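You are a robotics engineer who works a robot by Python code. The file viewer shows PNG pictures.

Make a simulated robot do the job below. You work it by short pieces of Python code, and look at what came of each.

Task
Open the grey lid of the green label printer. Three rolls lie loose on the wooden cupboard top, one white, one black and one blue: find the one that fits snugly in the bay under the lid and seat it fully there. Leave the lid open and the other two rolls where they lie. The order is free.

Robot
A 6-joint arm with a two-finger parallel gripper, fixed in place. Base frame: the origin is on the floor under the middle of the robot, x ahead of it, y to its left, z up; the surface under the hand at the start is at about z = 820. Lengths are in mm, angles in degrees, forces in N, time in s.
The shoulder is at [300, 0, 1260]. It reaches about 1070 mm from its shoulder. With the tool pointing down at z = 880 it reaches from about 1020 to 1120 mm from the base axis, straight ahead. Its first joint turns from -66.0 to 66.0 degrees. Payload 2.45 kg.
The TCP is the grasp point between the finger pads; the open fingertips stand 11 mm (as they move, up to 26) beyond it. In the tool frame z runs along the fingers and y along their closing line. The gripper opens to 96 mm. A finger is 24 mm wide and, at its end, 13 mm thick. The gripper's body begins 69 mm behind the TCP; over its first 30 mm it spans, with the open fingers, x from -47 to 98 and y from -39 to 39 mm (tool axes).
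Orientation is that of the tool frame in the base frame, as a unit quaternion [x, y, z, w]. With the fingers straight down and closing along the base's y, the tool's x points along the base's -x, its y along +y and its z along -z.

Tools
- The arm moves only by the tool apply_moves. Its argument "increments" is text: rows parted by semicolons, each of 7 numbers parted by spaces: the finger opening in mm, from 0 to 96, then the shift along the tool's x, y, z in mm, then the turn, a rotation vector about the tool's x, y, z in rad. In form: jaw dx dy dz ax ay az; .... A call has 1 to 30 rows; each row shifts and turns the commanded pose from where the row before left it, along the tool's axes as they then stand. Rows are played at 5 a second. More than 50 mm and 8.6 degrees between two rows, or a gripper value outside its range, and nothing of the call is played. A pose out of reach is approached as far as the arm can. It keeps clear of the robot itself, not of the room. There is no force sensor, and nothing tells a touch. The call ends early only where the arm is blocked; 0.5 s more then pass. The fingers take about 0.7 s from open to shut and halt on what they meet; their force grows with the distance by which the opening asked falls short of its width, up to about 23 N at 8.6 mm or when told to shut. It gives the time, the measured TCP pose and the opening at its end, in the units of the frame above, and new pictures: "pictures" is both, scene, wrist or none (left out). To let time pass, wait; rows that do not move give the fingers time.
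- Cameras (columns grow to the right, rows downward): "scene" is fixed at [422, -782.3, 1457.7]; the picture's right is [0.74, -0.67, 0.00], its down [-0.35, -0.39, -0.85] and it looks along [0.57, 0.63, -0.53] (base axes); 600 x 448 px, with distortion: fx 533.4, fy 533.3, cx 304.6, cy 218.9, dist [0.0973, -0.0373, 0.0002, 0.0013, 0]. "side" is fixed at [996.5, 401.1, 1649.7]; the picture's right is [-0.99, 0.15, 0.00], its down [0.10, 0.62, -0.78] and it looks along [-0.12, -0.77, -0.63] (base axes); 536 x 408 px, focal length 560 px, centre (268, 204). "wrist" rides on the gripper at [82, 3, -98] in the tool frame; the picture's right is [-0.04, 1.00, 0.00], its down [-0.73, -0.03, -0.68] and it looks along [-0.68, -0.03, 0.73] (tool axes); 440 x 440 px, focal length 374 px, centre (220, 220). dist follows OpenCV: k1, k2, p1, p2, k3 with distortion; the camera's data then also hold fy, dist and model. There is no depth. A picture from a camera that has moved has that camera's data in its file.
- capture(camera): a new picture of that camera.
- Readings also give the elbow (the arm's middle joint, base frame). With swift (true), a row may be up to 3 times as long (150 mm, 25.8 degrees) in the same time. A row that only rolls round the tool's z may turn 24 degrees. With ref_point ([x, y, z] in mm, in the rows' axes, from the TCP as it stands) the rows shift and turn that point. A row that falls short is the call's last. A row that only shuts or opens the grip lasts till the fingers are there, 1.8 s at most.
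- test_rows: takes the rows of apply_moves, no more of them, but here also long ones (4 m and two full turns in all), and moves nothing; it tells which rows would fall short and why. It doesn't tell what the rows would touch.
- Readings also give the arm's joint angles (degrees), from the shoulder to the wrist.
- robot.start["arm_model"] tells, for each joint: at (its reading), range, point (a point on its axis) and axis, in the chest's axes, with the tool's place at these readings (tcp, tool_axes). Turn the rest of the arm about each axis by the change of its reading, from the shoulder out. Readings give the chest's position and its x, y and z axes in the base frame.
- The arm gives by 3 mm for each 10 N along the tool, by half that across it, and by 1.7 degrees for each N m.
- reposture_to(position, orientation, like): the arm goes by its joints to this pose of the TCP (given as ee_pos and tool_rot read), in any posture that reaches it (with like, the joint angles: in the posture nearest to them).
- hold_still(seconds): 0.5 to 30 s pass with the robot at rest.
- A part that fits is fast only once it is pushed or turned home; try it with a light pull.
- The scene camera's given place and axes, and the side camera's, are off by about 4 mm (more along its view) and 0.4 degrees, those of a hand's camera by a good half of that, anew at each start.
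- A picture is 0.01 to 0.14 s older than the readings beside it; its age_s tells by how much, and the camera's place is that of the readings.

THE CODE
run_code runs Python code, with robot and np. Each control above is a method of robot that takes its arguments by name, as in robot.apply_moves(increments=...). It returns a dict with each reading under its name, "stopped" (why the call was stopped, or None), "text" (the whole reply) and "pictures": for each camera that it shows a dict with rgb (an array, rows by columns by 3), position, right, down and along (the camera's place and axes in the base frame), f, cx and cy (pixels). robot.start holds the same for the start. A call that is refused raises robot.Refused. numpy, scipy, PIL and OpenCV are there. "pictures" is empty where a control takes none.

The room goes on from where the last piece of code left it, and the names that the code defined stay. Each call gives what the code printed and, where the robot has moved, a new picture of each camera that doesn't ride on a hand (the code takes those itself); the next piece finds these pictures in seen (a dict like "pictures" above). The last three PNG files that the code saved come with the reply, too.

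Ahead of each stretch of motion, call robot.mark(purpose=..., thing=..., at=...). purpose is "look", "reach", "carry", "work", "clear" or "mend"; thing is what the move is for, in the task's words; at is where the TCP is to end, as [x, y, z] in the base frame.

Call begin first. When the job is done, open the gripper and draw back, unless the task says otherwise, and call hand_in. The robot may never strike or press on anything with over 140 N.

Request:
begin()

```text
The code runs in /workdir/runs/start0.
time: 0.0
ee_pos: [1007.1, 156.7, 883.6]
tool_rot: [0.0, 1.0, 0.0, -0.001]
gripper_width: 96.1
joint angles: [-12.6, 45.6, 0.0, 69.5, 0.0, -115.0, 12.6]
elbow: [637.6, 73.9, 975.9]
chest position: [302.9, -0.7, 1257.6]
chest axes: [[1.0, 0.0, -0.002], [0.0, 1.0, -0.0004], [0.002, 0.0004, 1.0]]
at 0 s; pictures: scene, side
```

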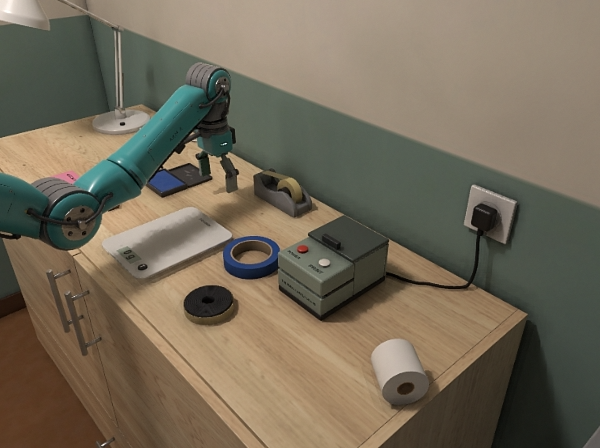

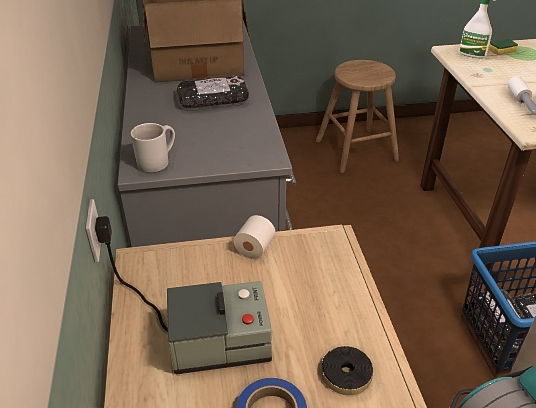

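```python
import numpy as np, cv2
from PIL import Image
print({k:(v if k not in('pictures',) else list(v.keys())) for k,v in robot.start.items()})
P0=robot.start['pictures']
for k,v in P0.items():
    print(k,{a:b for a,b in v.items() if a!='rgb'})
def crop(p,box,s,name):
    im=Image.fromarray(p['rgb']).crop(box)
    im=im.resize((im.width*s,im.height*s),Image.BICUBIC); im.save(name)
crop(P0['scene'],(170,150,450,420),4,'a.png')
crop(P0['side'],(140,200,400,408),4,'b.png')
w=robot.capture(camera='wrist')
print(w['text'])
Image.fromarray(w['pictures']['wrist']['rgb']).resize((880,880),Image.BICUBIC).save('c.png')
```

```text
{'stopped': None, 'text': 'time: 0.0\nee_pos: [1007.1, 156.7, 883.6]\ntool_rot: [0.0, 1.0, 0.0, -0.001]\ngripper_width: 96.1\njoint angles: [-12.6, 45.6, 0.0, 69.5, 0.0, -115.0, 12.6]\nelbow: [637.6, 73.9, 975.9]\nchest position: [302.9, -0.7, 1257.6]\nchest axes: [[1.0, 0.0, -0.002], [0.0, 1.0, -0.0004], [0.002, 0.0004, 1.0]]', 'time': 0.0, 'ee_pos': [1007.1, 156.7, 883.6], 'tool_rot': [0.0, 1.0, 0.0, -0.001], 'gripper_width': 96.1, 'joint angles': [-12.6, 45.6, 0.0, 69.5, 0.0, -115.0, 12.6], 'elbow': [637.6, 73.9, 975.9], 'chest position': [302.9, -0.7, 1257.6], 'chest axes': [[1.0, 0.0, -0.002], [0.0, 1.0, -0.0004], [0.002, 0.0004, 1.0]], 'pictures': ['scene', 'wrist', 'side'], 'arm_model': {'at': [-12.56, 45.58, 0.0, 69.46, -0.02, -114.98, 12.56], 'range': [[-64.0, 64.0], [-84.0, 124.0], [0.0, 0.0], [2.0, 147.0], [-164.0, 164.0], [-115.0, 115.0], [-172.0, 172.0]], 'point': [[-2.8, -0.5, 101.0], [-2.6, -0.5, 1.0], [90.7, 20.3, -92.3], [336.4, 75.0, -280.6], [465.1, 103.7, -264.0], [702.2, 156.5, -149.9], [702.5, 156.6, -219.9]], 'axis': [[0.002, 0.0004, -1.0], [0.2174, -0.9761, 0.0001], [0.0, 0.0, 0.0], [0.2174, -0.9761, 0.0001], [0.8835, 0.1969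, 0.4252], [0.2173, -0.9761, 0.0004], [0.0031, 0.0003, -1.0]], 'slides': [False, False, False, False, False, False, False], 'tcp': [702.9, 156.6, -371.5], 'tool_axes': [[-1.0, 0.0001, -0.0031], [0.0001, 1.0, 0.0003], [0.0031, 0.0003, -1.0]]}}
scene {'position': array([ 422. , -782.3, 1457.7]), 'right': array([ 0.743 , -0.6693,  0.    ]), 'down': array([-0.353 , -0.3918, -0.8496]), 'along': array([ 0.5687,  0.6312, -0.5274]), 'f': 533.4, 'cx': 304.6, 'cy': 218.9, 'fy': 533.3, 'dist': array([ 0.0973, -0.0373,  0.0002,  0.0013,  0.    ]), 'model': 'radial', 'age_s': 0.023}
wrist {'position': array([925.6, 160.4, 981.8]), 'right': array([0.0407, 0.9992, 0.    ]), 'down': array([ 0.7345, -0.0299,  0.678 ]), 'along': array([ 0.6774, -0.0276, -0.7351]), 'f': 373.8, 'cx': 220.0, 'cy': 220.0, 'age_s': 0.039}
side {'position': array([ 996.5,  401.1, 1649.7]), 'right': array([-0.9882,  0.1532,  0.    ]), 'down': array([ 0.0958,  0.6182, -0.7801]), 'along': array([-0.1195, -0.7709, -0.6256]), 'f': 560.5, 'cx': 268.0, 'cy': 204.0, 'age_s': 0.039}
taken
at 0 s; pictures: a.png, b.png, c.png
```

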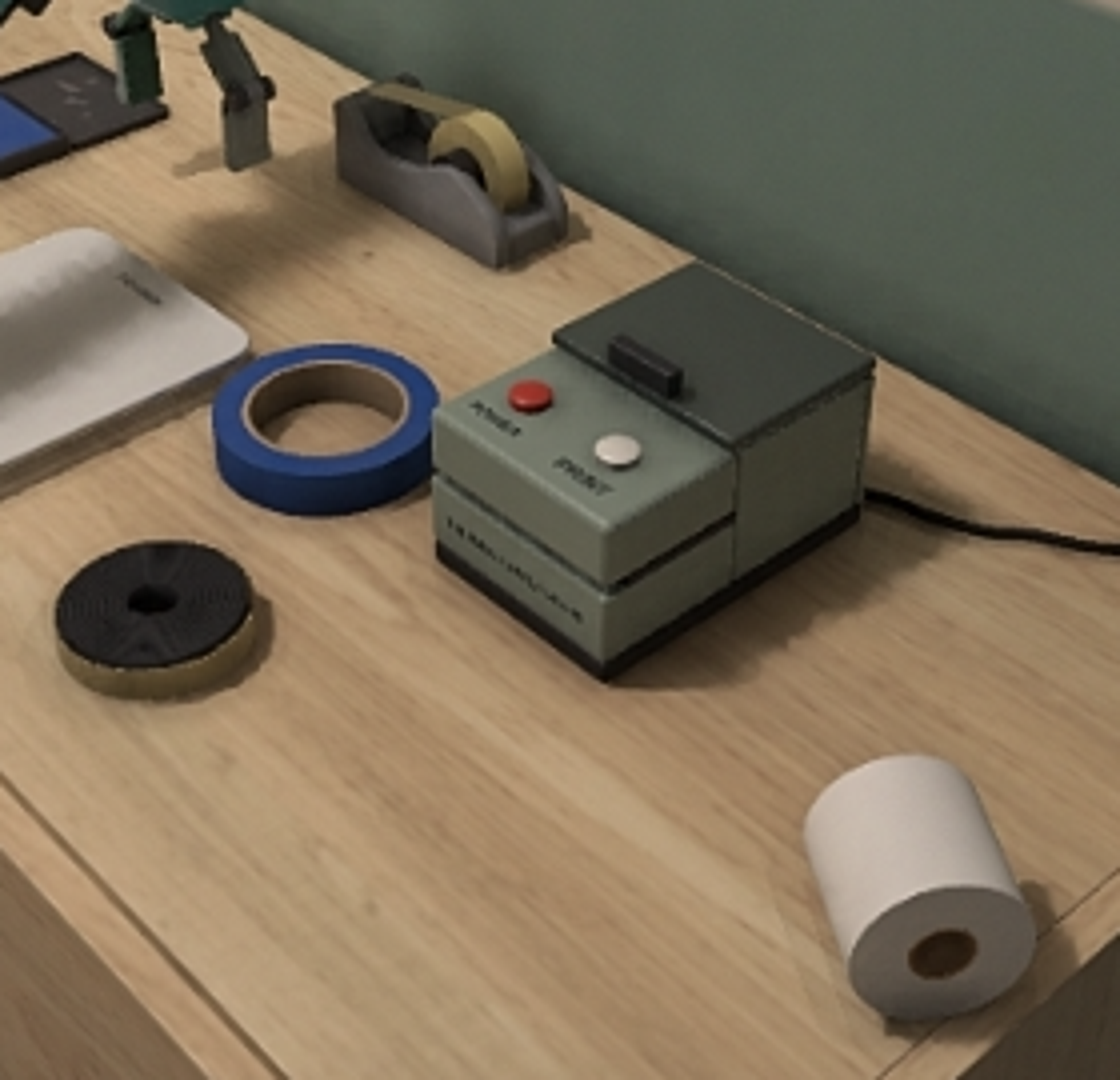

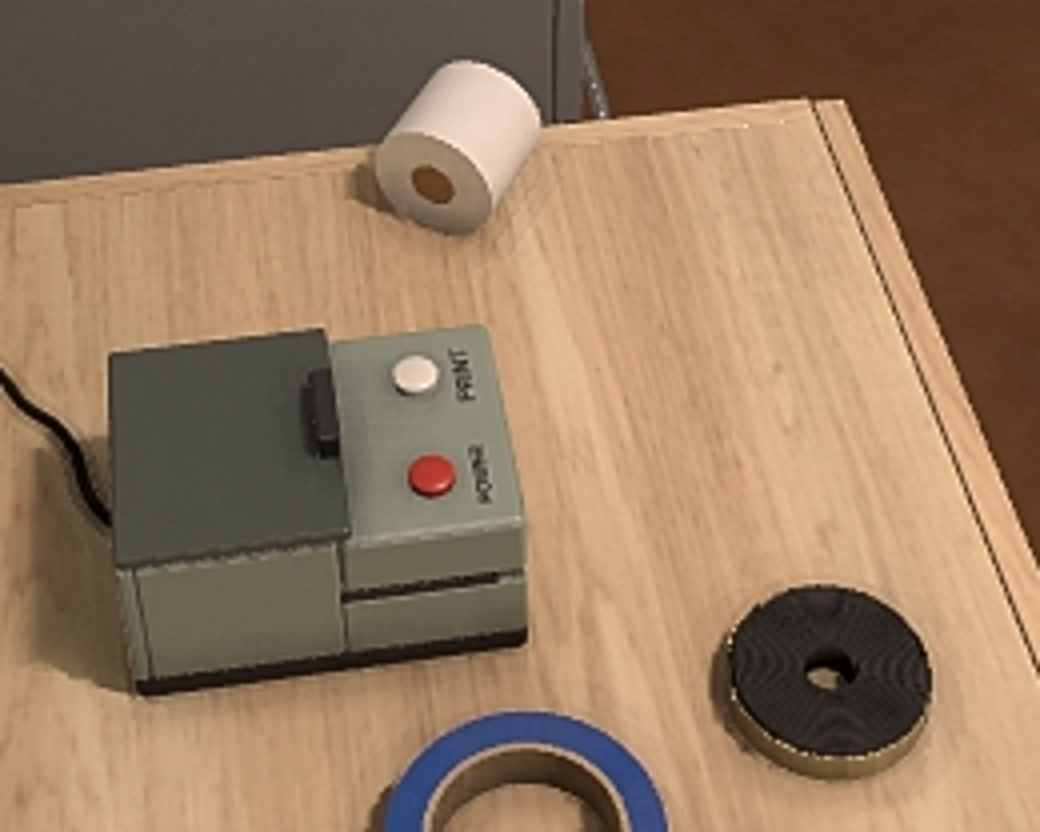

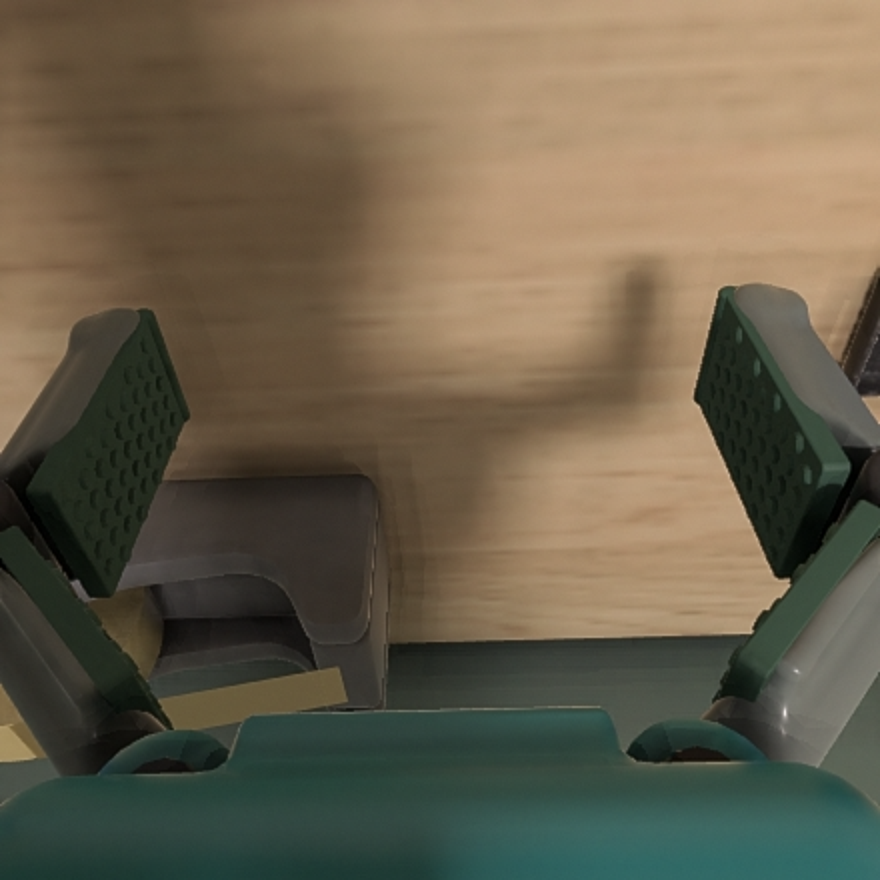

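```python
def ray(p,uv):
    u,v=uv
    if 'dist' in p and p['dist'] is not None:
        K=np.array([[p['f'],0,p['cx']],[0,p.get('fy',p['f']),p['cy']],[0,0,1.]])
        x,y=cv2.undistortPoints(np.array([[[u,v]]],float),K,np.array(p['dist'],float))[0,0]
    else:
        x,y=(u-p['cx'])/p['f'],(v-p['cy'])/p['f']
    d=x*np.array(p['right'])+y*np.array(p['down'])+np.array(p['along'])
    return np.array(p['position'],float),d/np.linalg.norm(d)
def proj(p,X):
    X=np.atleast_2d(np.array(X,float))-p['position']
    c=np.stack([X@p['right'],X@p['down'],X@p['along']],1)
    x,y=c[:,0]/c[:,2],c[:,1]/c[:,2]
    if 'dist' in p and p['dist'] is not None:
        k1,k2,p1,p2,k3=p['dist']; r2=x*x+y*y; s=1+k1*r2+k2*r2*r2+k3*r2**3
        x,y=x*s+2*p1*x*y+p2*(r2+2*x*x), y*s+p1*(r2+2*y*y)+2*p2*x*y
    return np.stack([p['f']*x+p['cx'],p.get('fy',p['f'])*y+p['cy']],1)
def tri(*obs):
    A=np.zeros((3,3));b=np.zeros(3);rs=[ray(p,uv) for p,uv in obs]
    for o,d in rs:
        M=np.eye(3)-np.outer(d,d);A+=M;b+=M@o
    X=np.linalg.solve(A,b)
    return X,[np.linalg.norm(np.cross(X-o,d)) for o,d in rs]
def onz(p,uv,z):
    o,d=ray(p,uv);return o+d*(z-o[2])/d[2]
def gridcrop(p,box,s,name,step=10,pts=None,gamma=1.0):
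    from PIL import ImageDraw
    a=p['rgb'] if gamma==1 else (255*(p['rgb']/255.)**gamma).astype(np.uint8)
    im=Image.fromarray(a).crop(box)
    im=im.resize((im.width*s,im.height*s),Image.BICUBIC);d=ImageDraw.Draw(im)
    for u in range((box[0]//step+1)*step,box[2],step):
        x=(u-box[0]+.5)*s;d.line([(x,0),(x,8)],fill=(255,255,0));d.text((x-8,10),str(u),fill=(255,255,0))
    for v in range((box[1]//step+1)*step,box[3],step):
        y=(v-box[1]+.5)*s;d.line([(0,y),(8,y)],fill=(255,255,0));d.text((10,y-5),str(v),fill=(255,255,0))
    if pts is not None:
        for u,v in pts:
            x=(u-box[0]+.5)*s;y=(v-box[1]+.5)*s;d.ellipse([x-2,y-2,x+2,y+2],fill=(255,0,255))
    im.save(name)
gridcrop(P0['scene'],(270,205,400,330),8,'a.png',gamma=0.7)
gridcrop(P0['side'],(155,270,285,385),8,'b.png',gamma=0.7)
sc,sd=P0['scene'],P0['side']
def A(x,y):return (170+x/4-.5,150+y/4-.5)
def B(x,y):return (140+x/4-.5,200+y/4-.5)
for n,a,b in [('red',A(530,394),B(432,474)),('white',A(618,450),B(415,373)),('lidFL',A(553,333),B(349,536)),('lidFR',A(730,443),B(324,329)),('lidBL',A(698,259),B(115,563)),('lidBR',A(875,360),B(109,354)),('bodyFLbot',A(437,558),B(527,643)),('black',A(152,598),B(829,665))]:
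    X,e=tri((sc,a),(sd,b));print(n,X.round(1),np.round(e,1))
```

```text
red [ 936.3 -205.6  917.9] [0.7 0.7]
white [ 936.5 -261.8  918.3] [1. 1.]
lidFL [ 974.2 -178.1  919.7] [0. 0.]
lidFR [ 973.4 -291.9  920.4] [1. 1.]
lidBL [1068.1 -178.4  921. ] [0.5 0.5]
lidBR [1067.7 -291.4  920.2] [1.1 1.1]
bodyFLbot [ 900.5 -180.3  829.4] [0.2 0.2]
black [ 778.2 -136.3  848.2] [1.1 1.1]
at 0 s; pictures: a.png, b.png
```

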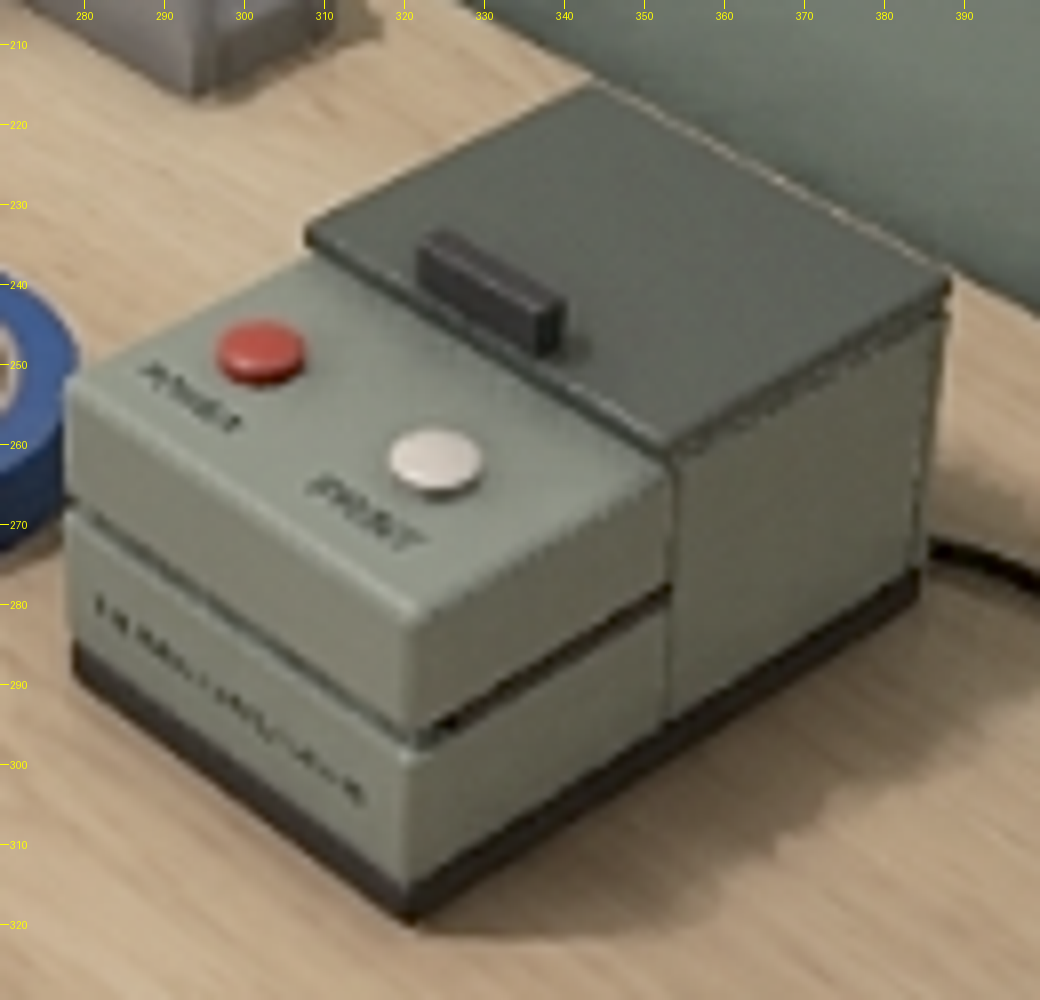

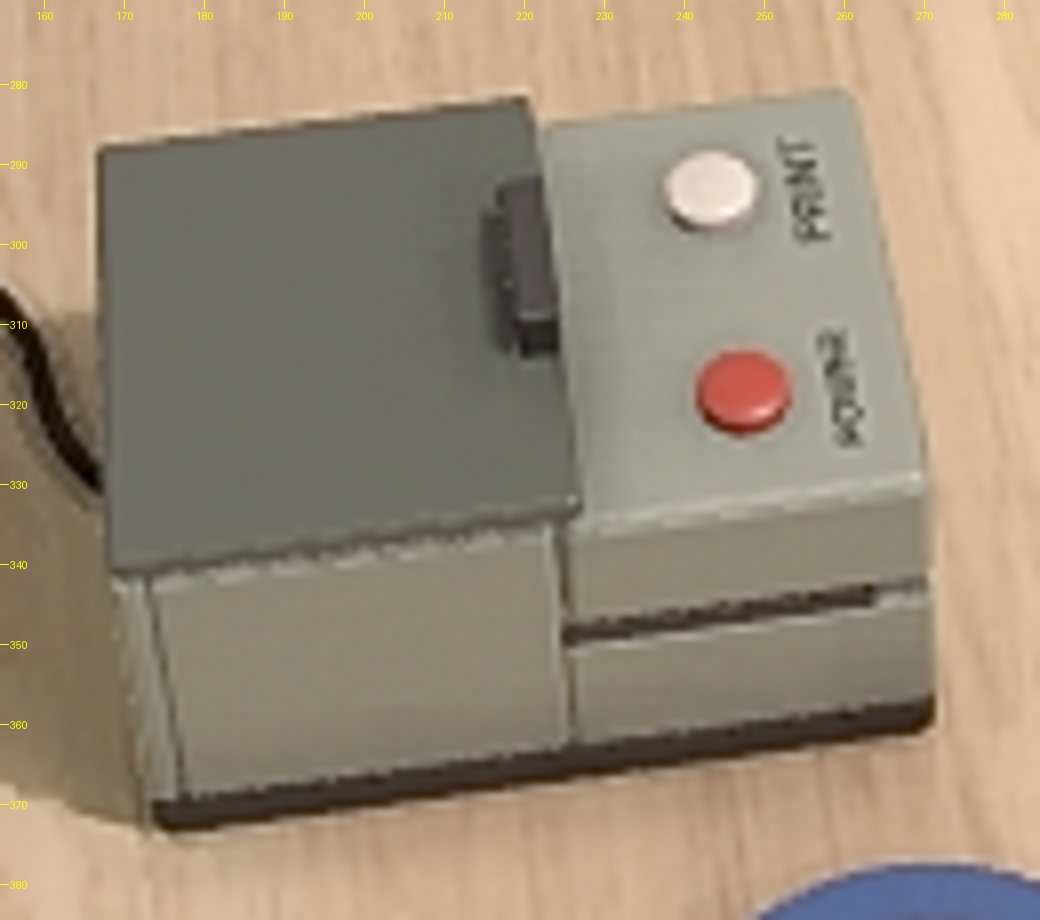

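```python
def A(x,y):return (270+x/8-.5,205+y/8-.5)
def B(x,y):return (155+x/8-.5,270+y/8-.5)
for n,a,b in [('tab top FL',A(417,245),B(558,315)),('tab top BL',A(441,230),B(520,319)),('tab top FR',A(540,315),B(541,175)),('tab top BR',A(566,300),B(503,180)),
  ('lidFL',A(305,228),B(581,497)),('lidFR',A(668,443),B(527,97)),('lidBL',A(594,80),B(110,565)),('lidBR',A(951,279),B(98,148)),('bodyFL top',A(68,382),B(925,475)),('bodyFR top',A(412,618),B(850,90)),('botFL',A(73,672),B(932,728))]:
    X,e=tri((sc,a),(sd,b));print(n,X.round(1),np.round(e,1))
print('tab bottom FR',onz(sc,A(540,358),920), 'tab bottom FL',onz(sc,A(417,282),920),onz(sd,B(558,353),920),onz(sd,B(522,357),920))
for z in (820,825,830):
  print(z,'botFR',onz(sc,A(412,925),z),'botBR',onz(sc,A(920,600),z),'botBL',onz(sd,B(160,832),z), 'table corner',onz(sc,(527,315),z),onz(sd,(116,249),z))
print(tri((sc,(527,315)),(sd,(116,249))))
gridcrop(P0['scene'],(355,325,445,420),10,'a.png',gamma=0.8)
gridcrop(P0['side'],(220,205,290,270),12,'b.png',gamma=0.8)
gridcrop(P0['scene'],(170,225,290,335),8,'c.png',gamma=0.8)
```

```text
tab top FL [ 973.2 -216.8  934.4] [0.8 0.8]
tab top BL [ 981.  -216.5  934.9] [0.9 0.9]
tab top FR [ 973.2 -255.2  935.2] [0.8 0.8]
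tab top BR [ 981.4 -255.   935.3] [0.8 0.8]
lidFL [ 972.7 -180.2  921.1] [0.6 0.6]
lidFR [ 974.1 -292.5  920.7] [0.3 0.3]
lidBL [1067.8 -178.5  920.9] [0.1 0.1]
lidBR [1067.8 -291.5  920.3] [1. 1.]
bodyFL top [ 901.7 -181.5  912.6] [1.1 1.1]
bodyFR top [ 901.5 -291.4  912. ] [1. 1.]
botFL [ 901.  -179.5  829.9] [0.2 0.2]
tab bottom FR [ 976.51789306 -251.51172837  920.        ] tab bottom FL [ 976.96853891 -212.05590296  920.        ] [ 974.34315123 -219.61276892  920.        ] [ 981.87594875 -219.69384852  920.        ]
820 botFR [ 908.26619534 -284.94366737  820.        ] botBR [1076.07629537 -284.26187872  820.        ] botBL [1068.07368119 -185.90271007  820.        ] table corner [1184.4052845  -511.04571953  820.        ] [1184.78092515 -518.51343803  820.        ]
825 botFR [ 904.45353895 -288.84327794  825.        ] botBR [1070.94789412 -288.16683498  825.        ] botBL [1067.64235854 -182.36527057  825.        ] table corner [1178.42751059 -513.17253685  825.        ] [1183.6462926  -512.97159497  825.        ]
830 botFR [ 900.64088257 -292.74288852  830.        ] botBR [1065.81949287 -292.07179124  830.        ] botBL [1067.21103588 -178.82783107  830.        ] table corner [1172.44973668 -515.29935417  830.        ] [1182.51166006 -507.4297519   830.        ]
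(array([1182.62768379, -512.79139507,  823.475025  ]), [np.float64(1.6942719412872709), np.float64(1.6942719412871186)])
at 0 s; pictures: a.png, b.png, c.png
```

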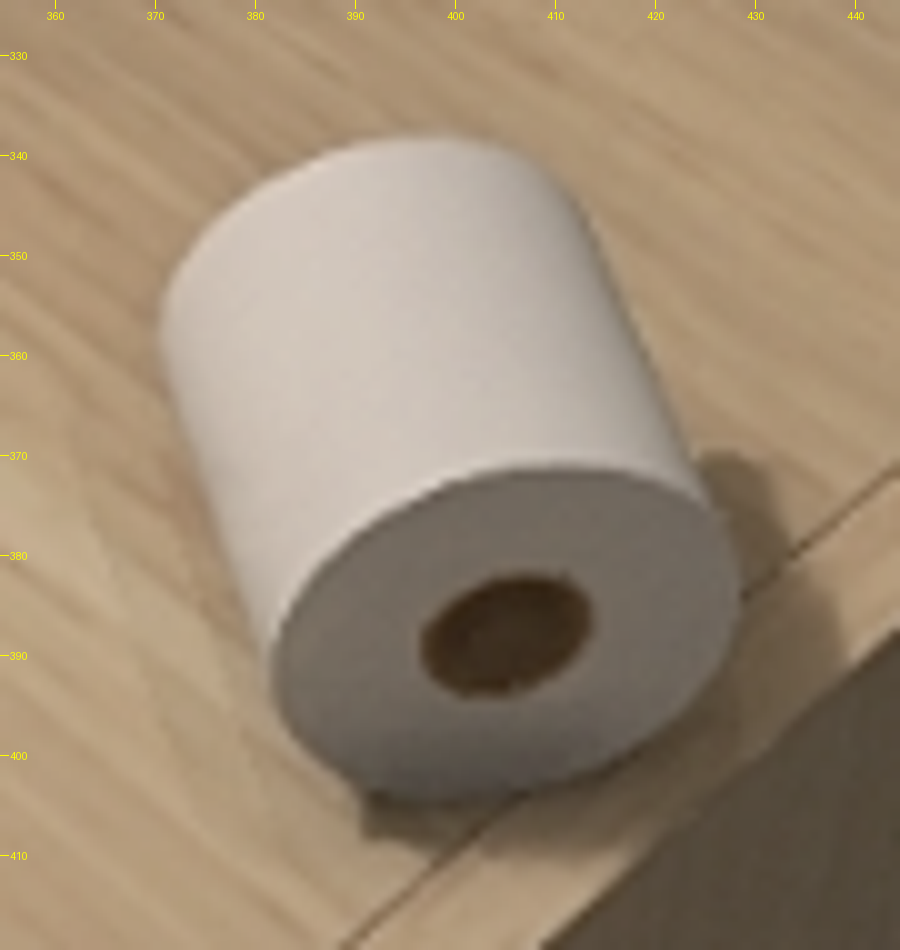

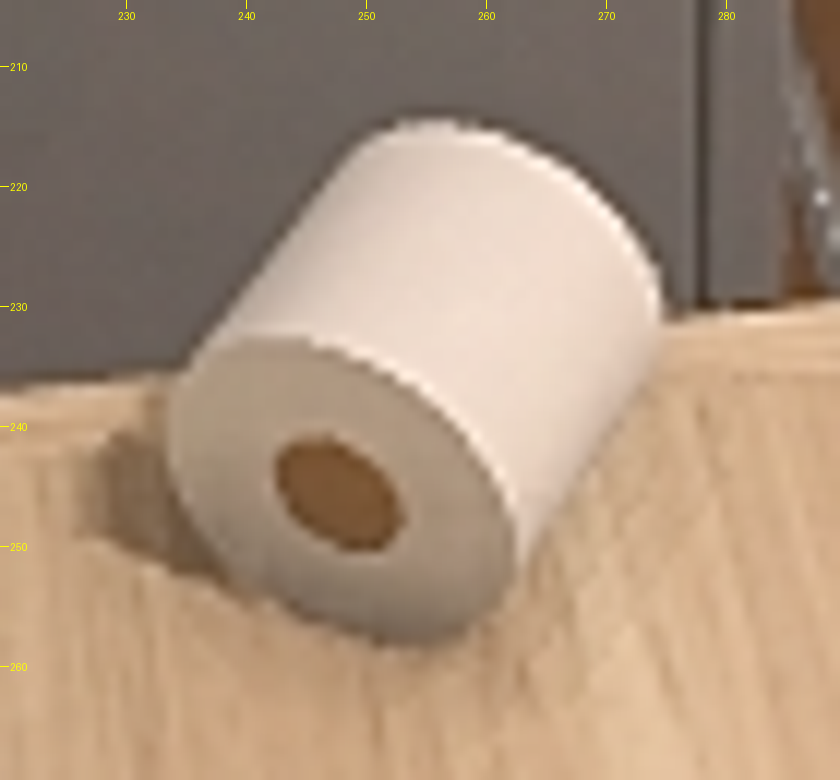

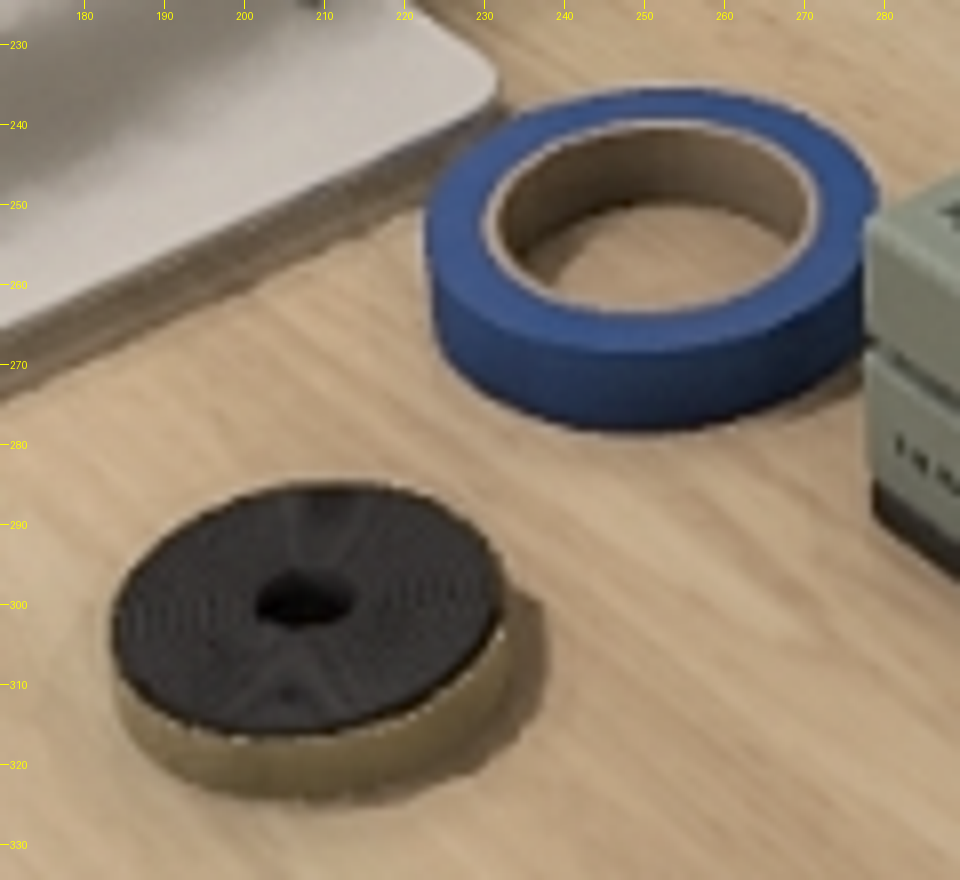

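```python
from scipy.optimize import least_squares
def A(x,y):return (355+x/10-.5,325+y/10-.5)
def B(x,y):return (220+x/12-.5,205+y/12-.5)
sc_near=[A(*q) for q in [(272,680),(295,605),(350,540),(450,482),(560,464),(660,478),(720,520),(741,585),(722,660),(660,730),(560,782),(450,802),(360,790),(295,745)]]
sc_far=[A(*q) for q in [(160,330),(180,268),(250,198),(340,150),(430,135),(510,148),(565,190)]]
sd_near=[B(*q) for q in [(168,420),(190,365),(270,337),(350,352),(430,395),(490,465),(516,545),(495,610),(420,645),(330,630),(240,575),(185,495)]]
sd_far=[B(*q) for q in [(380,133),(440,120),(520,140),(590,185),(640,245),(661,300)]]
def circ(c,yaw,R,s,L,n=720):
    ax=np.array([np.cos(yaw),np.sin(yaw),0]);u=np.array([-np.sin(yaw),np.cos(yaw),0]);t=np.linspace(0,2*np.pi,n)
    return c+s*L/2*ax+R*(np.outer(np.cos(t),u)+np.outer(np.sin(t),[0,0,1]))
def dist2poly(pts,poly):
    out=[]
    for q in pts:
        a=poly[:-1];b=poly[1:];ab=b-a;t=np.clip(((q-a)*ab).sum(1)/(ab*ab).sum(1),0,1);out.append(np.linalg.norm(a+ab*t[:,None]-q,axis=1).min())
    return out
def res(v):
    c=v[:3];yaw,R,L=v[3:]
    return np.r_[dist2poly(np.array(sc_near),proj(sc,circ(c,yaw,R,-1,L))),dist2poly(np.array(sc_far),proj(sc,circ(c,yaw,R,1,L))),
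      dist2poly(np.array(sd_near),proj(sd,circ(c,yaw,R,1,L))),dist2poly(np.array(sd_far),proj(sd,circ(c,yaw,R,-1,L)))]
r=least_squares(res,[900,-470,862,np.radians(58),35,75]);print(r.x.round(2),np.degrees(r.x[3]),np.abs(r.fun).mean())
W=r.x
print(onz(sc,A(505,636),W[2]),onz(sd,B(339,494),W[2]))
def C(x,y):return (170+x/8-.5,225+y/8-.5)
print('black d',np.linalg.norm(onz(sc,C(110,630),848)-onz(sc,C(504,585),848)),'blue d',np.linalg.norm(onz(sc,C(424,232),853)-onz(sc,C(880,205),853)),onz(sc,C(652,215),853))
print(robot.test_rows.__doc__, robot.mark.__doc__)
```

```text
[ 889.26 -467.64  859.93    0.97   33.62   62.07] 55.52104699481496 0.34584122668576883
[ 871.04484565 -492.86290563  859.93076051] [ 907.91412991 -442.83948693  859.93076051]
black d 83.8634709894098 blue d 110.75918297664411 [915.54839688 -77.88847073 853.        ]
None None
at 0 s; pictures: none, as the robot has not moved
```

```python
from scipy.spatial.transform import Rotation as Rot, Slerp
AM=robot.start['arm_model'];CH=np.array(robot.start['chest position']);CA=np.array(robot.start['chest axes']).T
def fk(q,allp=False):
    R=np.eye(3);t=np.zeros(3);pts=[]
    for i in range(7):
        ax=np.array(AM['axis'][i],float);p=np.array(AM['point'][i],float)
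        pts.append(CH+CA@(R@p+t))
        if np.linalg.norm(ax)<.5: continue
        Ri=Rot.from_rotvec(ax/np.linalg.norm(ax)*np.radians(q[i]-AM['at'][i])).as_matrix()
        t=t+R@(p-Ri@p);R=R@Ri
    P=CH+CA@(R@np.array(AM['tcp'])+t);Rt=CA@R@np.array(AM['tool_axes']).T
    return (P,Rt,np.array(pts)) if allp else (P,Rt)
IDX=[0,1,3,4,5,6]
def ik(P,R,q0=None):
    q0=np.array(AM['at'] if q0 is None else q0,float)
    def f(x):
        q=q0.copy();q[IDX]=x;p,r=fk(q);return np.r_[p-P,300*Rot.from_matrix(r@R.T).as_rotvec()]
    s=least_squares(f,q0[IDX]);q=q0.copy();q[IDX]=s.x;return q,np.linalg.norm(s.fun)
def ori(phi,yaw=0):
    # tool pointing phi deg below horizontal, heading yaw; closing line level
    p=np.radians(phi);z=np.array([np.cos(p),0,-np.sin(p)]);y=np.array([0,1.,0]);x=np.cross(y,z)
    return Rot.from_euler('z',yaw,degrees=True).as_matrix()@np.stack([x,y,z],1)
print(ori(90))
for P in [(965,-236,940),(1010,-236,1000),(1075,-236,1025),(1095,-236,1025),(1020,-236,880),(1020,-236,960)]:
    for phi in (20,30,45,60,70,75,80,85,90):
        q,e=ik(np.array(P,float),ori(phi));print(P,phi,q.round(0),round(e,1),fk(q,1)[2][3].round(0))
for phi in (50,60,70,75,80,85,90):
    q,e=ik(W[:3],ori(phi,-34.5));print('roll',phi,q.round(0),round(e,1),fk(q,1)[2][3].round(0))
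```

```text
[[-1.000000e+00  0.000000e+00  6.123234e-17]
 [ 0.000000e+00  1.000000e+00  0.000000e+00]
 [-6.123234e-17  0.000000e+00 -1.000000e+00]]
(965, -236, 940) 20 [ 27.  15.   0. 107.  30. -58. -27.] 0.0 [440. -73. 840.]
(965, -236, 940) 30 [ 26.  19.   0. 107.  24. -71. -22.] 0.0 [466. -83. 851.]
(965, -236, 940) 45 [ 25.  26.   0. 104.  17. -88. -19.] 0.0 [509. -98. 875.]
(965, -236, 940) 60 [  23.   33.    0.   98.   12. -102.  -18.] 0.0 [ 554. -109.  906.]
(965, -236, 940) 70 [  22.   37.    0.   92.    8. -111.  -18.] 0.0 [ 581. -113.  930.]
(965, -236, 940) 75 [  21.   40.    0.   89.    6. -114.  -18.] 0.0 [ 595. -115.  942.]
(965, -236, 940) 80 [  21.   42.    0.   85.    4. -117.  -18.] 0.0 [ 607. -116.  955.]
(965, -236, 940) 85 [  20.   44.    0.   81.    2. -120.  -19.] 0.0 [ 620. -117.  968.]
(965, -236, 940) 90 [  19.   46.    0.   76.    0. -123.  -19.] 0.0 [ 631. -118.  982.]
(1010, -236, 1000) 20 [ 25.  24.   0. 104.  27. -62. -22.] 0.0 [496. -93. 867.]
(1010, -236, 1000) 30 [ 24.  28.   0. 103.  22. -74. -19.] 0.0 [ 522. -102.  883.]
(1010, -236, 1000) 45 [ 23.  34.   0.  99.  16. -91. -16.] 0.0 [ 564. -113.  915.]
(1010, -236, 1000) 60 [  21.   42.    0.   91.   11. -104.  -16.] 0.0 [ 604. -120.  953.]
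(1010, -236, 1000) 70 [  20.   46.    0.   84.    7. -112.  -16.] 0.0 [ 629. -123.  981.]
(1010, -236, 1000) 75 [  20.   49.    0.   81.    6. -115.  -17.] 0.0 [ 641. -124.  996.]
(1010, -236, 1000) 80 [  19.   51.    0.   76.    4. -118.  -17.] 0.0 [ 652. -124. 1011.]
(1010, -236, 1000) 85 [  19.   54.    0.   72.    2. -120.  -18.] 0.0 [ 663. -124. 1027.]
(1010, -236, 1000) 90 [  18.   56.    0.   66.    0. -122.  -18.] 0.0 [ 673. -124. 1044.]
(1075, -236, 1025) 20 [ 23.  32.   0.  94.  25. -60. -21.] 0.0 [ 549. -104.  902.]
(1075, -236, 1025) 30 [ 22.  36.   0.  93.  20. -72. -18.] 0.0 [ 573. -111.  922.]
(1075, -236, 1025) 45 [ 21.  43.   0.  87.  15. -87. -16.] 0.0 [ 611. -119.  959.]
(1075, -236, 1025) 60 [ 19.  50.   0.  78.  10. -99. -15.] 0.0 [ 648. -124. 1005.]
(1075, -236, 1025) 70 [  19.   56.    0.   69.    7. -106.  -16.] 0.0 [ 670. -125. 1040.]
(1075, -236, 1025) 75 [  18.   58.    0.   64.    5. -108.  -16.] 0.0 [ 681. -126. 1060.]
(1075, -236, 1025) 80 [  18.   61.    0.   59.    3. -110.  -16.] 0.0 [ 691. -126. 1081.]
(1075, -236, 1025) 85 [  17.   65.    0.   52.    2. -112.  -17.] 0.0 [ 701. -126. 1105.]
(1075, -236, 1025) 90 [  17.   68.    0.   44.    0. -113.  -17.] 0.0 [ 711. -126. 1133.]
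(1095, -236, 1025) 20 [ 22.  34.   0.  90.  24. -58. -21.] 0.0 [ 563. -106.  912.]
(1095, -236, 1025) 30 [ 21.  38.   0.  89.  20. -70. -18.] 0.0 [ 585. -112.  933.]
(1095, -236, 1025) 45 [ 20.  45.   0.  83.  14. -85. -16.] 0.0 [ 622. -120.  972.]
(1095, -236, 1025) 60 [ 19.  53.   0.  73.   9. -97. -15.] 0.0 [ 658. -124. 1020.]
(1095, -236, 1025) 70 [  18.   58.    0.   64.    6. -103.  -16.] 0.0 [ 680. -125. 1059.]
(1095, -236, 1025) 75 [  18.   61.    0.   58.    5. -105.  -16.] 0.0 [ 691. -126. 1080.]
(1095, -236, 1025) 80 [  17.   65.    0.   52.    3. -107.  -16.] 0.0 [ 701. -126. 1105.]
(1095, -236, 1025) 85 [  17.   69.    0.   44.    2. -108.  -16.] 0.0 [ 711. -126. 1134.]
(1095, -236, 1025) 90 [  16.   74.    0.   33.    0. -107.  -16.] 0.0 [ 721. -126. 1172.]
(1020, -236, 880) 20 [ 25.  19.   0.  93.  32. -48. -32.] 0.0 [464. -76. 849.]
(1020, -236, 880) 30 [ 24.  22.   0.  93.  24. -60. -25.] 0.0 [486. -84. 860.]
(1020, -236, 880) 45 [ 23.  28.   0.  91.  16. -76. -20.] 0.0 [525. -95. 884.]
(1020, -236, 880) 60 [ 21.  35.   0.  84.  10. -91. -18.] 0.0 [ 569. -105.  916.]
(1020, -236, 880) 70 [ 20.  40.   0.  78.   7. -99. -18.] 0.0 [ 597. -110.  942.]
(1020, -236, 880) 75 [  20.   42.    0.   74.    5. -102.  -18.] 0.0 [ 611. -112.  957.]
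(1020, -236, 880) 80 [  19.   45.    0.   69.    3. -105.  -18.] 0.0 [ 625. -113.  973.]
(1020, -236, 880) 85 [  19.   48.    0.   64.    2. -107.  -18.] 0.0 [ 639. -115.  990.]
(1020, -236, 880) 90 [  18.   51.    0.   59.    0. -109.  -18.] 0.0 [ 653. -116. 1009.]
(1020, -236, 960) 20 [ 25.  22.   0. 100.  28. -57. -25.] 0.0 [488. -87. 862.]
(1020, -236, 960) 30 [ 24.  26.   0.  99.  22. -69. -21.] 0.0 [512. -95. 876.]
(1020, -236, 960) 45 [ 23.  33.   0.  96.  16. -86. -18.] 0.0 [ 553. -107.  905.]
(1020, -236, 960) 60 [ 21.  40.   0.  88.  11. -99. -17.] 0.0 [ 595. -115.  942.]
(1020, -236, 960) 70 [  20.   45.    0.   81.    7. -107.  -17.] 0.0 [ 621. -118.  970.]
(1020, -236, 960) 75 [  20.   47.    0.   77.    5. -110.  -17.] 0.0 [ 634. -119.  985.]
(1020, -236, 960) 80 [  19.   50.    0.   73.    4. -113.  -17.] 0.0 [ 646. -120. 1001.]
(1020, -236, 960) 85 [  19.   52.    0.   68.    2. -115.  -18.] 0.0 [ 657. -121. 1018.]
(1020, -236, 960) 90 [  18.   55.    0.   63.    0. -117.  -18.] 0.0 [ 669. -121. 1036.]
roll 50 [ 39.  27.   0.  90.   3. -78.  -4.] 0.0 [ 487. -154.  882.]
roll 60 [ 39.  32.   0.  86.   2. -88.  -4.] 0.0 [ 512. -173.  904.]
roll 70 [ 39.  37.   0.  79.   1. -96.  -4.] 0.0 [ 537. -191.  930.]
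roll 75 [  39.   40.    0.   75.    1. -100.   -4.] 0.0 [ 549. -200.  945.]
roll 80 [  39.   43.    0.   70.    1. -103.   -4.] 0.0 [ 561. -209.  961.]
roll 85 [  38.   46.    0.   65.    0. -106.   -4.] 0.0 [ 573. -218.  978.]
roll 90 [  38.   49.    0.   59.    0. -108.   -4.] 0.0 [ 585. -227.  998.]
at 0 s; pictures: none, as the robot has not moved
```

```python
def pose(r): return np.array(r['ee_pos'],float),Rot.from_quat(r['tool_rot']).as_matrix()
def toolcam(p,P,R):
    return dict(position=R.T@(np.array(p['position'])-P),right=R.T@p['right'],down=R.T@p['down'],along=R.T@p['along'],f=p['f'],cx=p['cx'],cy=p['cy'],rgb=p['rgb'])
def onplane(p,uv,ax,val):
    o,d=ray(p,uv);return o+d*(val-o[ax])/d[ax]
Ps,Rs=pose(robot.start);w0=w['pictures']['wrist'];tc0=toolcam(w0,Ps,Rs);print({k:v for k,v in tc0.items() if k!='rgb'})
for y,pts in[(-48,[(150,310),(190,415),(110,597),(48,512)]),(48,[(722,288),(694,398),(780,578),(832,490)])]:
    for q in pts: print(y,onplane(tc0,(q[0]/2-.5,q[1]/2-.5),1,y).round(1))
gridcrop(w0,(0,140,120,320),6,'a.png',gamma=0.6);gridcrop(w0,(320,130,440,310),6,'b.png',gamma=0.6)
print('table edge by wall',onz(w0,(250,320),826),onz(sd,(352,225),826),onz(sd,(424,405),826))
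print('dispenser',onz(sc,(295,216),826),onz(sc,(254,194),826),'scale',onz(sc,(232,236),836))
```

```text
{'position': array([ 81.6962368 ,   3.7       , -98.03680376]), 'right': array([-4.06999186e-02,  9.99200000e-01, -8.13999186e-05]), 'down': array([-0.73314253, -0.0299    , -0.67946764]), 'along': array([-0.67886884, -0.0276    ,  0.73374373]), 'f': 373.8, 'cx': 220.0, 'cy': 220.0}
-48 [ 14.5 -48.    9.2]
-48 [ -9.7 -48.   10.1]
-48 [ -6.7 -48.  -33.8]
-48 [ 14.  -48.  -35.8]
48 [13.6 48.  11.2]
48 [-10.6  48.   11.6]
48 [ -6.   48.  -33.8]
48 [ 14.5  48.  -36.1]
table edge by wall [1172.40692004  172.9473192   826.        ] [ 664.4068466  -510.59057228  826.        ] [668.79971204 -59.78350883 826.        ]
dispenser [1095.34796163   -2.46004809  826.        ] [1088.62903324  141.01306793  826.        ] scale [933.63179297  13.19338458 836.        ]
at 0 s; pictures: a.png, b.png
```

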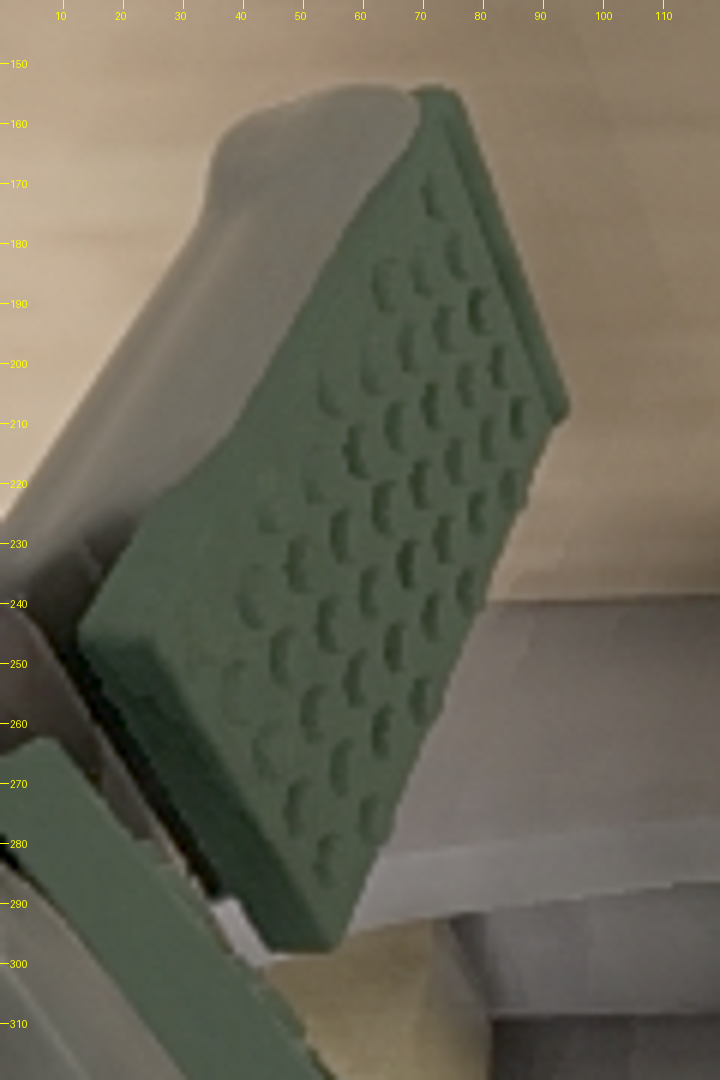

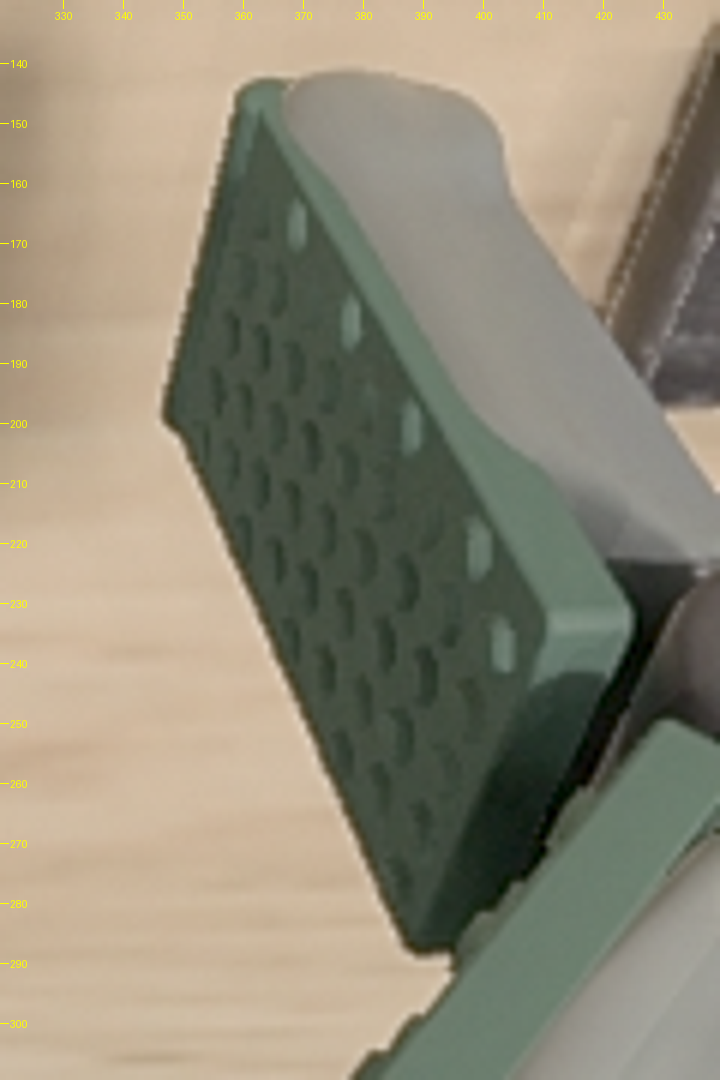

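```python
CMD=[Ps.copy(),Rs.copy()]
def rows_from(path,start=None):
    P,R=CMD if start is None else start;out=[]
    for Pn,Rn,j in path:
        d=R.T@(Pn-P);a=Rot.from_matrix(R.T@Rn).as_rotvec()
        out.append('%.1f %.3f %.3f %.3f %.5f %.5f %.5f'%(j,*d,*a));P,R=Pn,Rn
    return '; '.join(out)
def stats(path):
    P,R=CMD;o=[]
    for Pn,Rn,j in path:
        o.append((round(float(np.linalg.norm(Pn-P)),1),round(float(np.degrees(Rot.from_matrix(R.T@Rn).magnitude())),1)));P,R=Pn,Rn
    return o
def go(path,pictures='wrist'):
    kw={} if pictures is None else dict(pictures=pictures)
    r=robot.apply_moves(increments=rows_from(path),**kw)
    CMD[0],CMD[1]=path[-1][0].copy(),path[-1][1].copy()
    P,R=pose(r);print(r['text']);print('err',(P-CMD[0]).round(1),np.degrees(Rot.from_matrix(R@CMD[1].T).as_rotvec()).round(2),'stopped',r['stopped'])
    return r
def bez(cp,t):
    cp=[np.array(c,float) for c in cp]
    while len(cp)>1: cp=[a+(b-a)*t for a,b in zip(cp[:-1],cp[1:])]
    return cp[0]
def ease(t): return 0.5*t+0.5*(3*t*t-2*t**3)
def curve(cp,R0,R1,j0,j1,n,rf=lambda s:s,jf=lambda s:s):
    ts=np.linspace(0,1,400);pp=np.array([bez(cp,t) for t in ts]);L=np.r_[0,np.cumsum(np.linalg.norm(np.diff(pp,axis=0),axis=1))];L/=L[-1]
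    sl=Slerp([0,1],Rot.from_matrix([R0,R1]));out=[]
    for i in range(1,n+1):
        s=ease(i/n);t=np.interp(s,L,ts)
        out.append((bez(cp,t),sl(np.clip(rf(s),0,1)).as_matrix(),j0+(j1-j0)*float(np.clip(jf(s),0,1))))
    return out
def hand_pts(j=96):
    pts=[]
    for x in(-12,12):
        for y in(-j/2-13,-j/2,j/2,j/2+13):
            for z in(25,0,-35):pts.append((x,y,z))
    for x in np.linspace(-47,105,6):
        for y in(-39,0,39):
            for z in(-69,-100,-130):pts.append((x,y,z))
    return np.array(pts,float)
def boxdist(X,lo,hi): return np.linalg.norm(np.maximum(0,np.maximum(np.array(lo)-X,X-np.array(hi))),axis=1).min()
OB={'printer':((900,-293,826),(1069,-178,922)),'disp':((1085,-5,826),(1150,145,895)),'blue':((860,-135,826),(972,-22,855)),'black':((735,-180,826),(822,-93,850)),'table':((665,-515,0),(1185,900,838)),'wall':((1180,-2000,0),(1300,2000,3000))}
def clear(path,OB=OB):
    return {k:round(min(boxdist(P+hand_pts(j)@R.T,*b) for P,R,j in path),1) for k,b in OB.items()}
Rg=ori(35);corner=np.array([979.5,-236,923.0]);Pg=corner-12*Rg[:,0]-24*Rg[:,2];print(Pg)
Ppre=Pg+np.array([-32,0,38])
path=curve([CMD[0],(990,140,980),(915,-200,1030),Ppre],CMD[1],Rg,96,52,15,rf=lambda s:1-(1-s)**1.3)
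print(stats(path),clear(path));print(robot.test_rows(increments=rows_from(path))['text'])
q=None
for P,R,j in path:
    q,e=ik(P,R,q);print(P.round(0),q.round(0))
```

```text
[ 966.72326817 -236.          946.595659  ]
[(17.4, 2.8), (22.5, 3.6), (26.9, 4.2), (30.4, 4.6), (33.2, 4.9), (35.1, 5.0), (36.3, 5.0), (36.7, 4.8), (36.3, 4.5), (35.1, 4.1), (33.2, 3.6), (30.4, 3.0), (26.9, 2.3), (22.5, 1.6), (17.3, 0.8)] {'printer': np.float64(38.4), 'disp': np.float64(68.2), 'blue': np.float64(83.1), 'black': np.float64(89.8), 'table': np.float64(36.1), 'wall': np.float64(132.7)}
would fall short: row 2 (row 2: joint 5 at its end (1 is at the shoulder); short by 24.0 mm and 3.0 degrees; another posture of the arm reaches the last pose)
[1004.  151.  900.] [ -12.   45.    0.   74.   -1. -116.   12.]
[998. 137. 917.] [ -12.   43.    0.   80.   -1. -116.   11.]
[992. 117. 933.] [ -10.   41.    0.   86.   -2. -116.    9.]
[985.  91. 948.] [  -8.   38.    0.   93.   -2. -116.    7.]
[978.  61. 961.] [  -6.   36.    0.   99.   -2. -114.    5.]
[970.  29. 972.] [  -3.   33.    0.  104.   -1. -112.    2.]
[963.  -5. 981.] [   0.   31.    0.  109.    0. -110.   -0.]
[955. -41. 989.] [   4.   29.    0.  112.    3. -106.   -3.]
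[949. -76. 995.] [   8.   27.    0.  115.    5. -103.   -5.]
[ 943. -110.  999.] [ 13.  25.   0. 117.   9. -99.  -8.]
[ 938. -143. 1001.] [ 17.  24.   0. 118.  12. -95. -10.]
[ 934. -173. 1001.] [ 20.  23.   0. 118.  16. -92. -13.]
[ 932. -200.  999.] [ 24.  22.   0. 117.  18. -89. -15.]
[ 932. -222.  994.] [ 26.  22.   0. 115.  21. -86. -17.]
[ 935. -236.  985.] [ 27.  22.   0. 114.  22. -84. -19.]
at 0 s; pictures: scene, side
```

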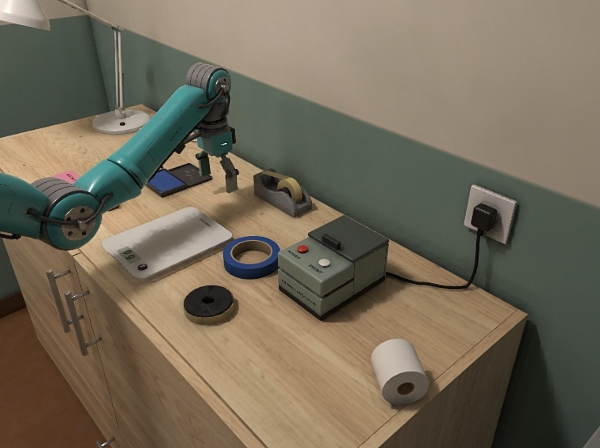

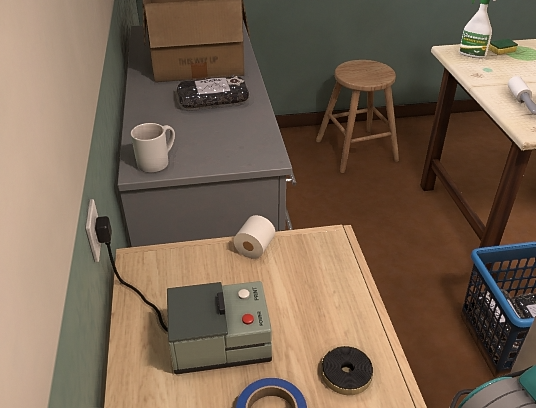

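```python
path=curve([CMD[0],(1005,120,965),(915,-190,1020),Ppre],CMD[1],Rg,96,52,15,rf=lambda s:1-(1-s)**2.2)
print(stats(path),clear(path));print(robot.test_rows(increments=rows_from(path))['text'])
q=None
for P,R,j in path:
    q,e=ik(P,R,q);print(P.round(0),q.round(0),fk(q,1)[2][3].round(0))
```

```text
[(17.0, 4.7), (22.0, 5.7), (26.3, 6.3), (29.7, 6.5), (32.4, 6.4), (34.3, 5.9), (35.5, 5.2), (35.9, 4.4), (35.5, 3.5), (34.3, 2.6), (32.4, 1.8), (29.7, 1.1), (26.3, 0.6), (22.0, 0.2), (16.9, 0.0)] {'printer': np.float64(38.4), 'disp': np.float64(65.2), 'blue': np.float64(73.9), 'black': np.float64(89.8), 'table': np.float64(33.9), 'wall': np.float64(132.8)}
every row is in reach
[1006.  147.  898.] [ -12.   44.    0.   75.   -1. -114.   12.] [630.  70. 965.]
[1003.  131.  913.] [ -11.   41.    0.   82.   -2. -113.   10.] [617.  62. 949.]
[998. 110. 927.] [ -10.   38.    0.   90.   -3. -111.    8.] [601.  51. 932.]
[992.  84. 940.] [  -8.   34.    0.   97.   -3. -108.    6.] [583.  39. 915.]
[984.  55. 952.] [  -6.   31.    0.  103.   -3. -105.    4.] [565.  24. 899.]
[977.  23. 962.] [  -3.   28.    0.  108.   -1. -101.    2.] [546.  10. 885.]
[969. -10. 972.] [  1.  26.   0. 112.   1. -97.  -1.] [529.  -5. 874.]
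[961. -44. 980.] [  5.  23.   0. 115.   3. -94.  -3.] [514. -20. 866.]
[953. -79. 986.] [  9.  22.   0. 117.   7. -91.  -6.] [502. -33. 861.]
[ 946. -112.  991.] [ 13.  21.   0. 118.  10. -89.  -9.] [492. -46. 857.]
[ 940. -143.  994.] [ 17.  21.   0. 119.  14. -87. -11.] [486. -58. 856.]
[ 936. -173.  996.] [ 21.  21.   0. 118.  17. -86. -13.] [483. -70. 856.]
[ 933. -199.  995.] [ 24.  21.   0. 117.  19. -86. -16.] [481. -80. 857.]
[ 932. -221.  991.] [ 26.  21.   0. 115.  21. -85. -18.] [481. -89. 859.]
[ 935. -236.  985.] [ 27.  22.   0. 114.  22. -84. -19.] [481. -95. 860.]
at 0 s; pictures: scene, side
```

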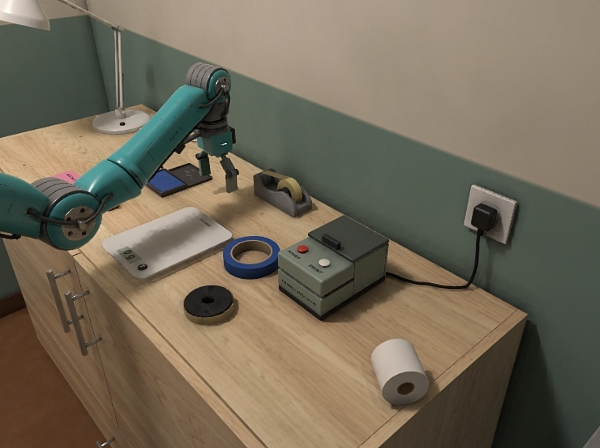

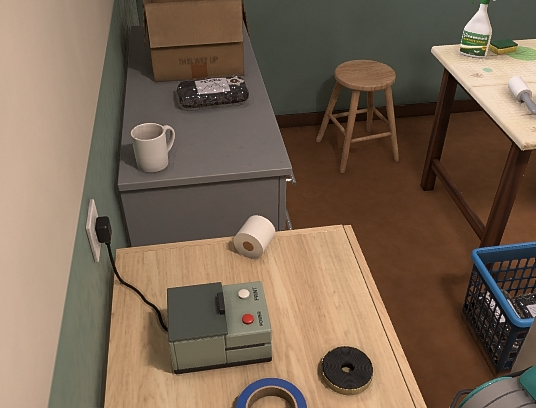

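```python
robot.mark(purpose='reach',thing='grey lid of the label printer (its tab)',at=[float(v) for v in Pg.round(0)])
r1=go(path)
w1=r1['pictures']['wrist'];P1,R1=pose(r1)
tabp=[(x,y,z) for x in(973,981) for y in(-216.6,-255.1) for z in(921,935)]+[(973.5,-179,920.7),(973.5,-292,920.7),(1068,-179,920.7),(1068,-292,920.7),(936.4,-205.6,918),(936.4,-261.8,918)]
gridcrop(w1,(0,0,440,440),2,'a.png',step=20,pts=proj(w1,tabp),gamma=0.7)
```

```text
time: 4.6
ee_pos: [928.8, -237.1, 986.1]
tool_rot: [0.002, 0.886, 0.0, 0.463]
gripper_width: 51.4
joint angles: [27.8, 21.3, 0.0, 114.5, 22.6, -84.5, -18.9]
elbow: [476.0, -93.2, 857.8]
joints allow a turn about the tool's z of: [190.0, -150.0]
chest position: [302.1, 0.8, 1259.8]
chest axes: [[1.0, 0.0, -0.0018], [0.0, 1.0, 0.0003], [0.0018, -0.0003, 1.0]]
err [-5.9 -1.1  1.5] [ 0.11 -0.18 -0.2 ] stopped None
at 5 s; pictures: scene, side, a.png
```

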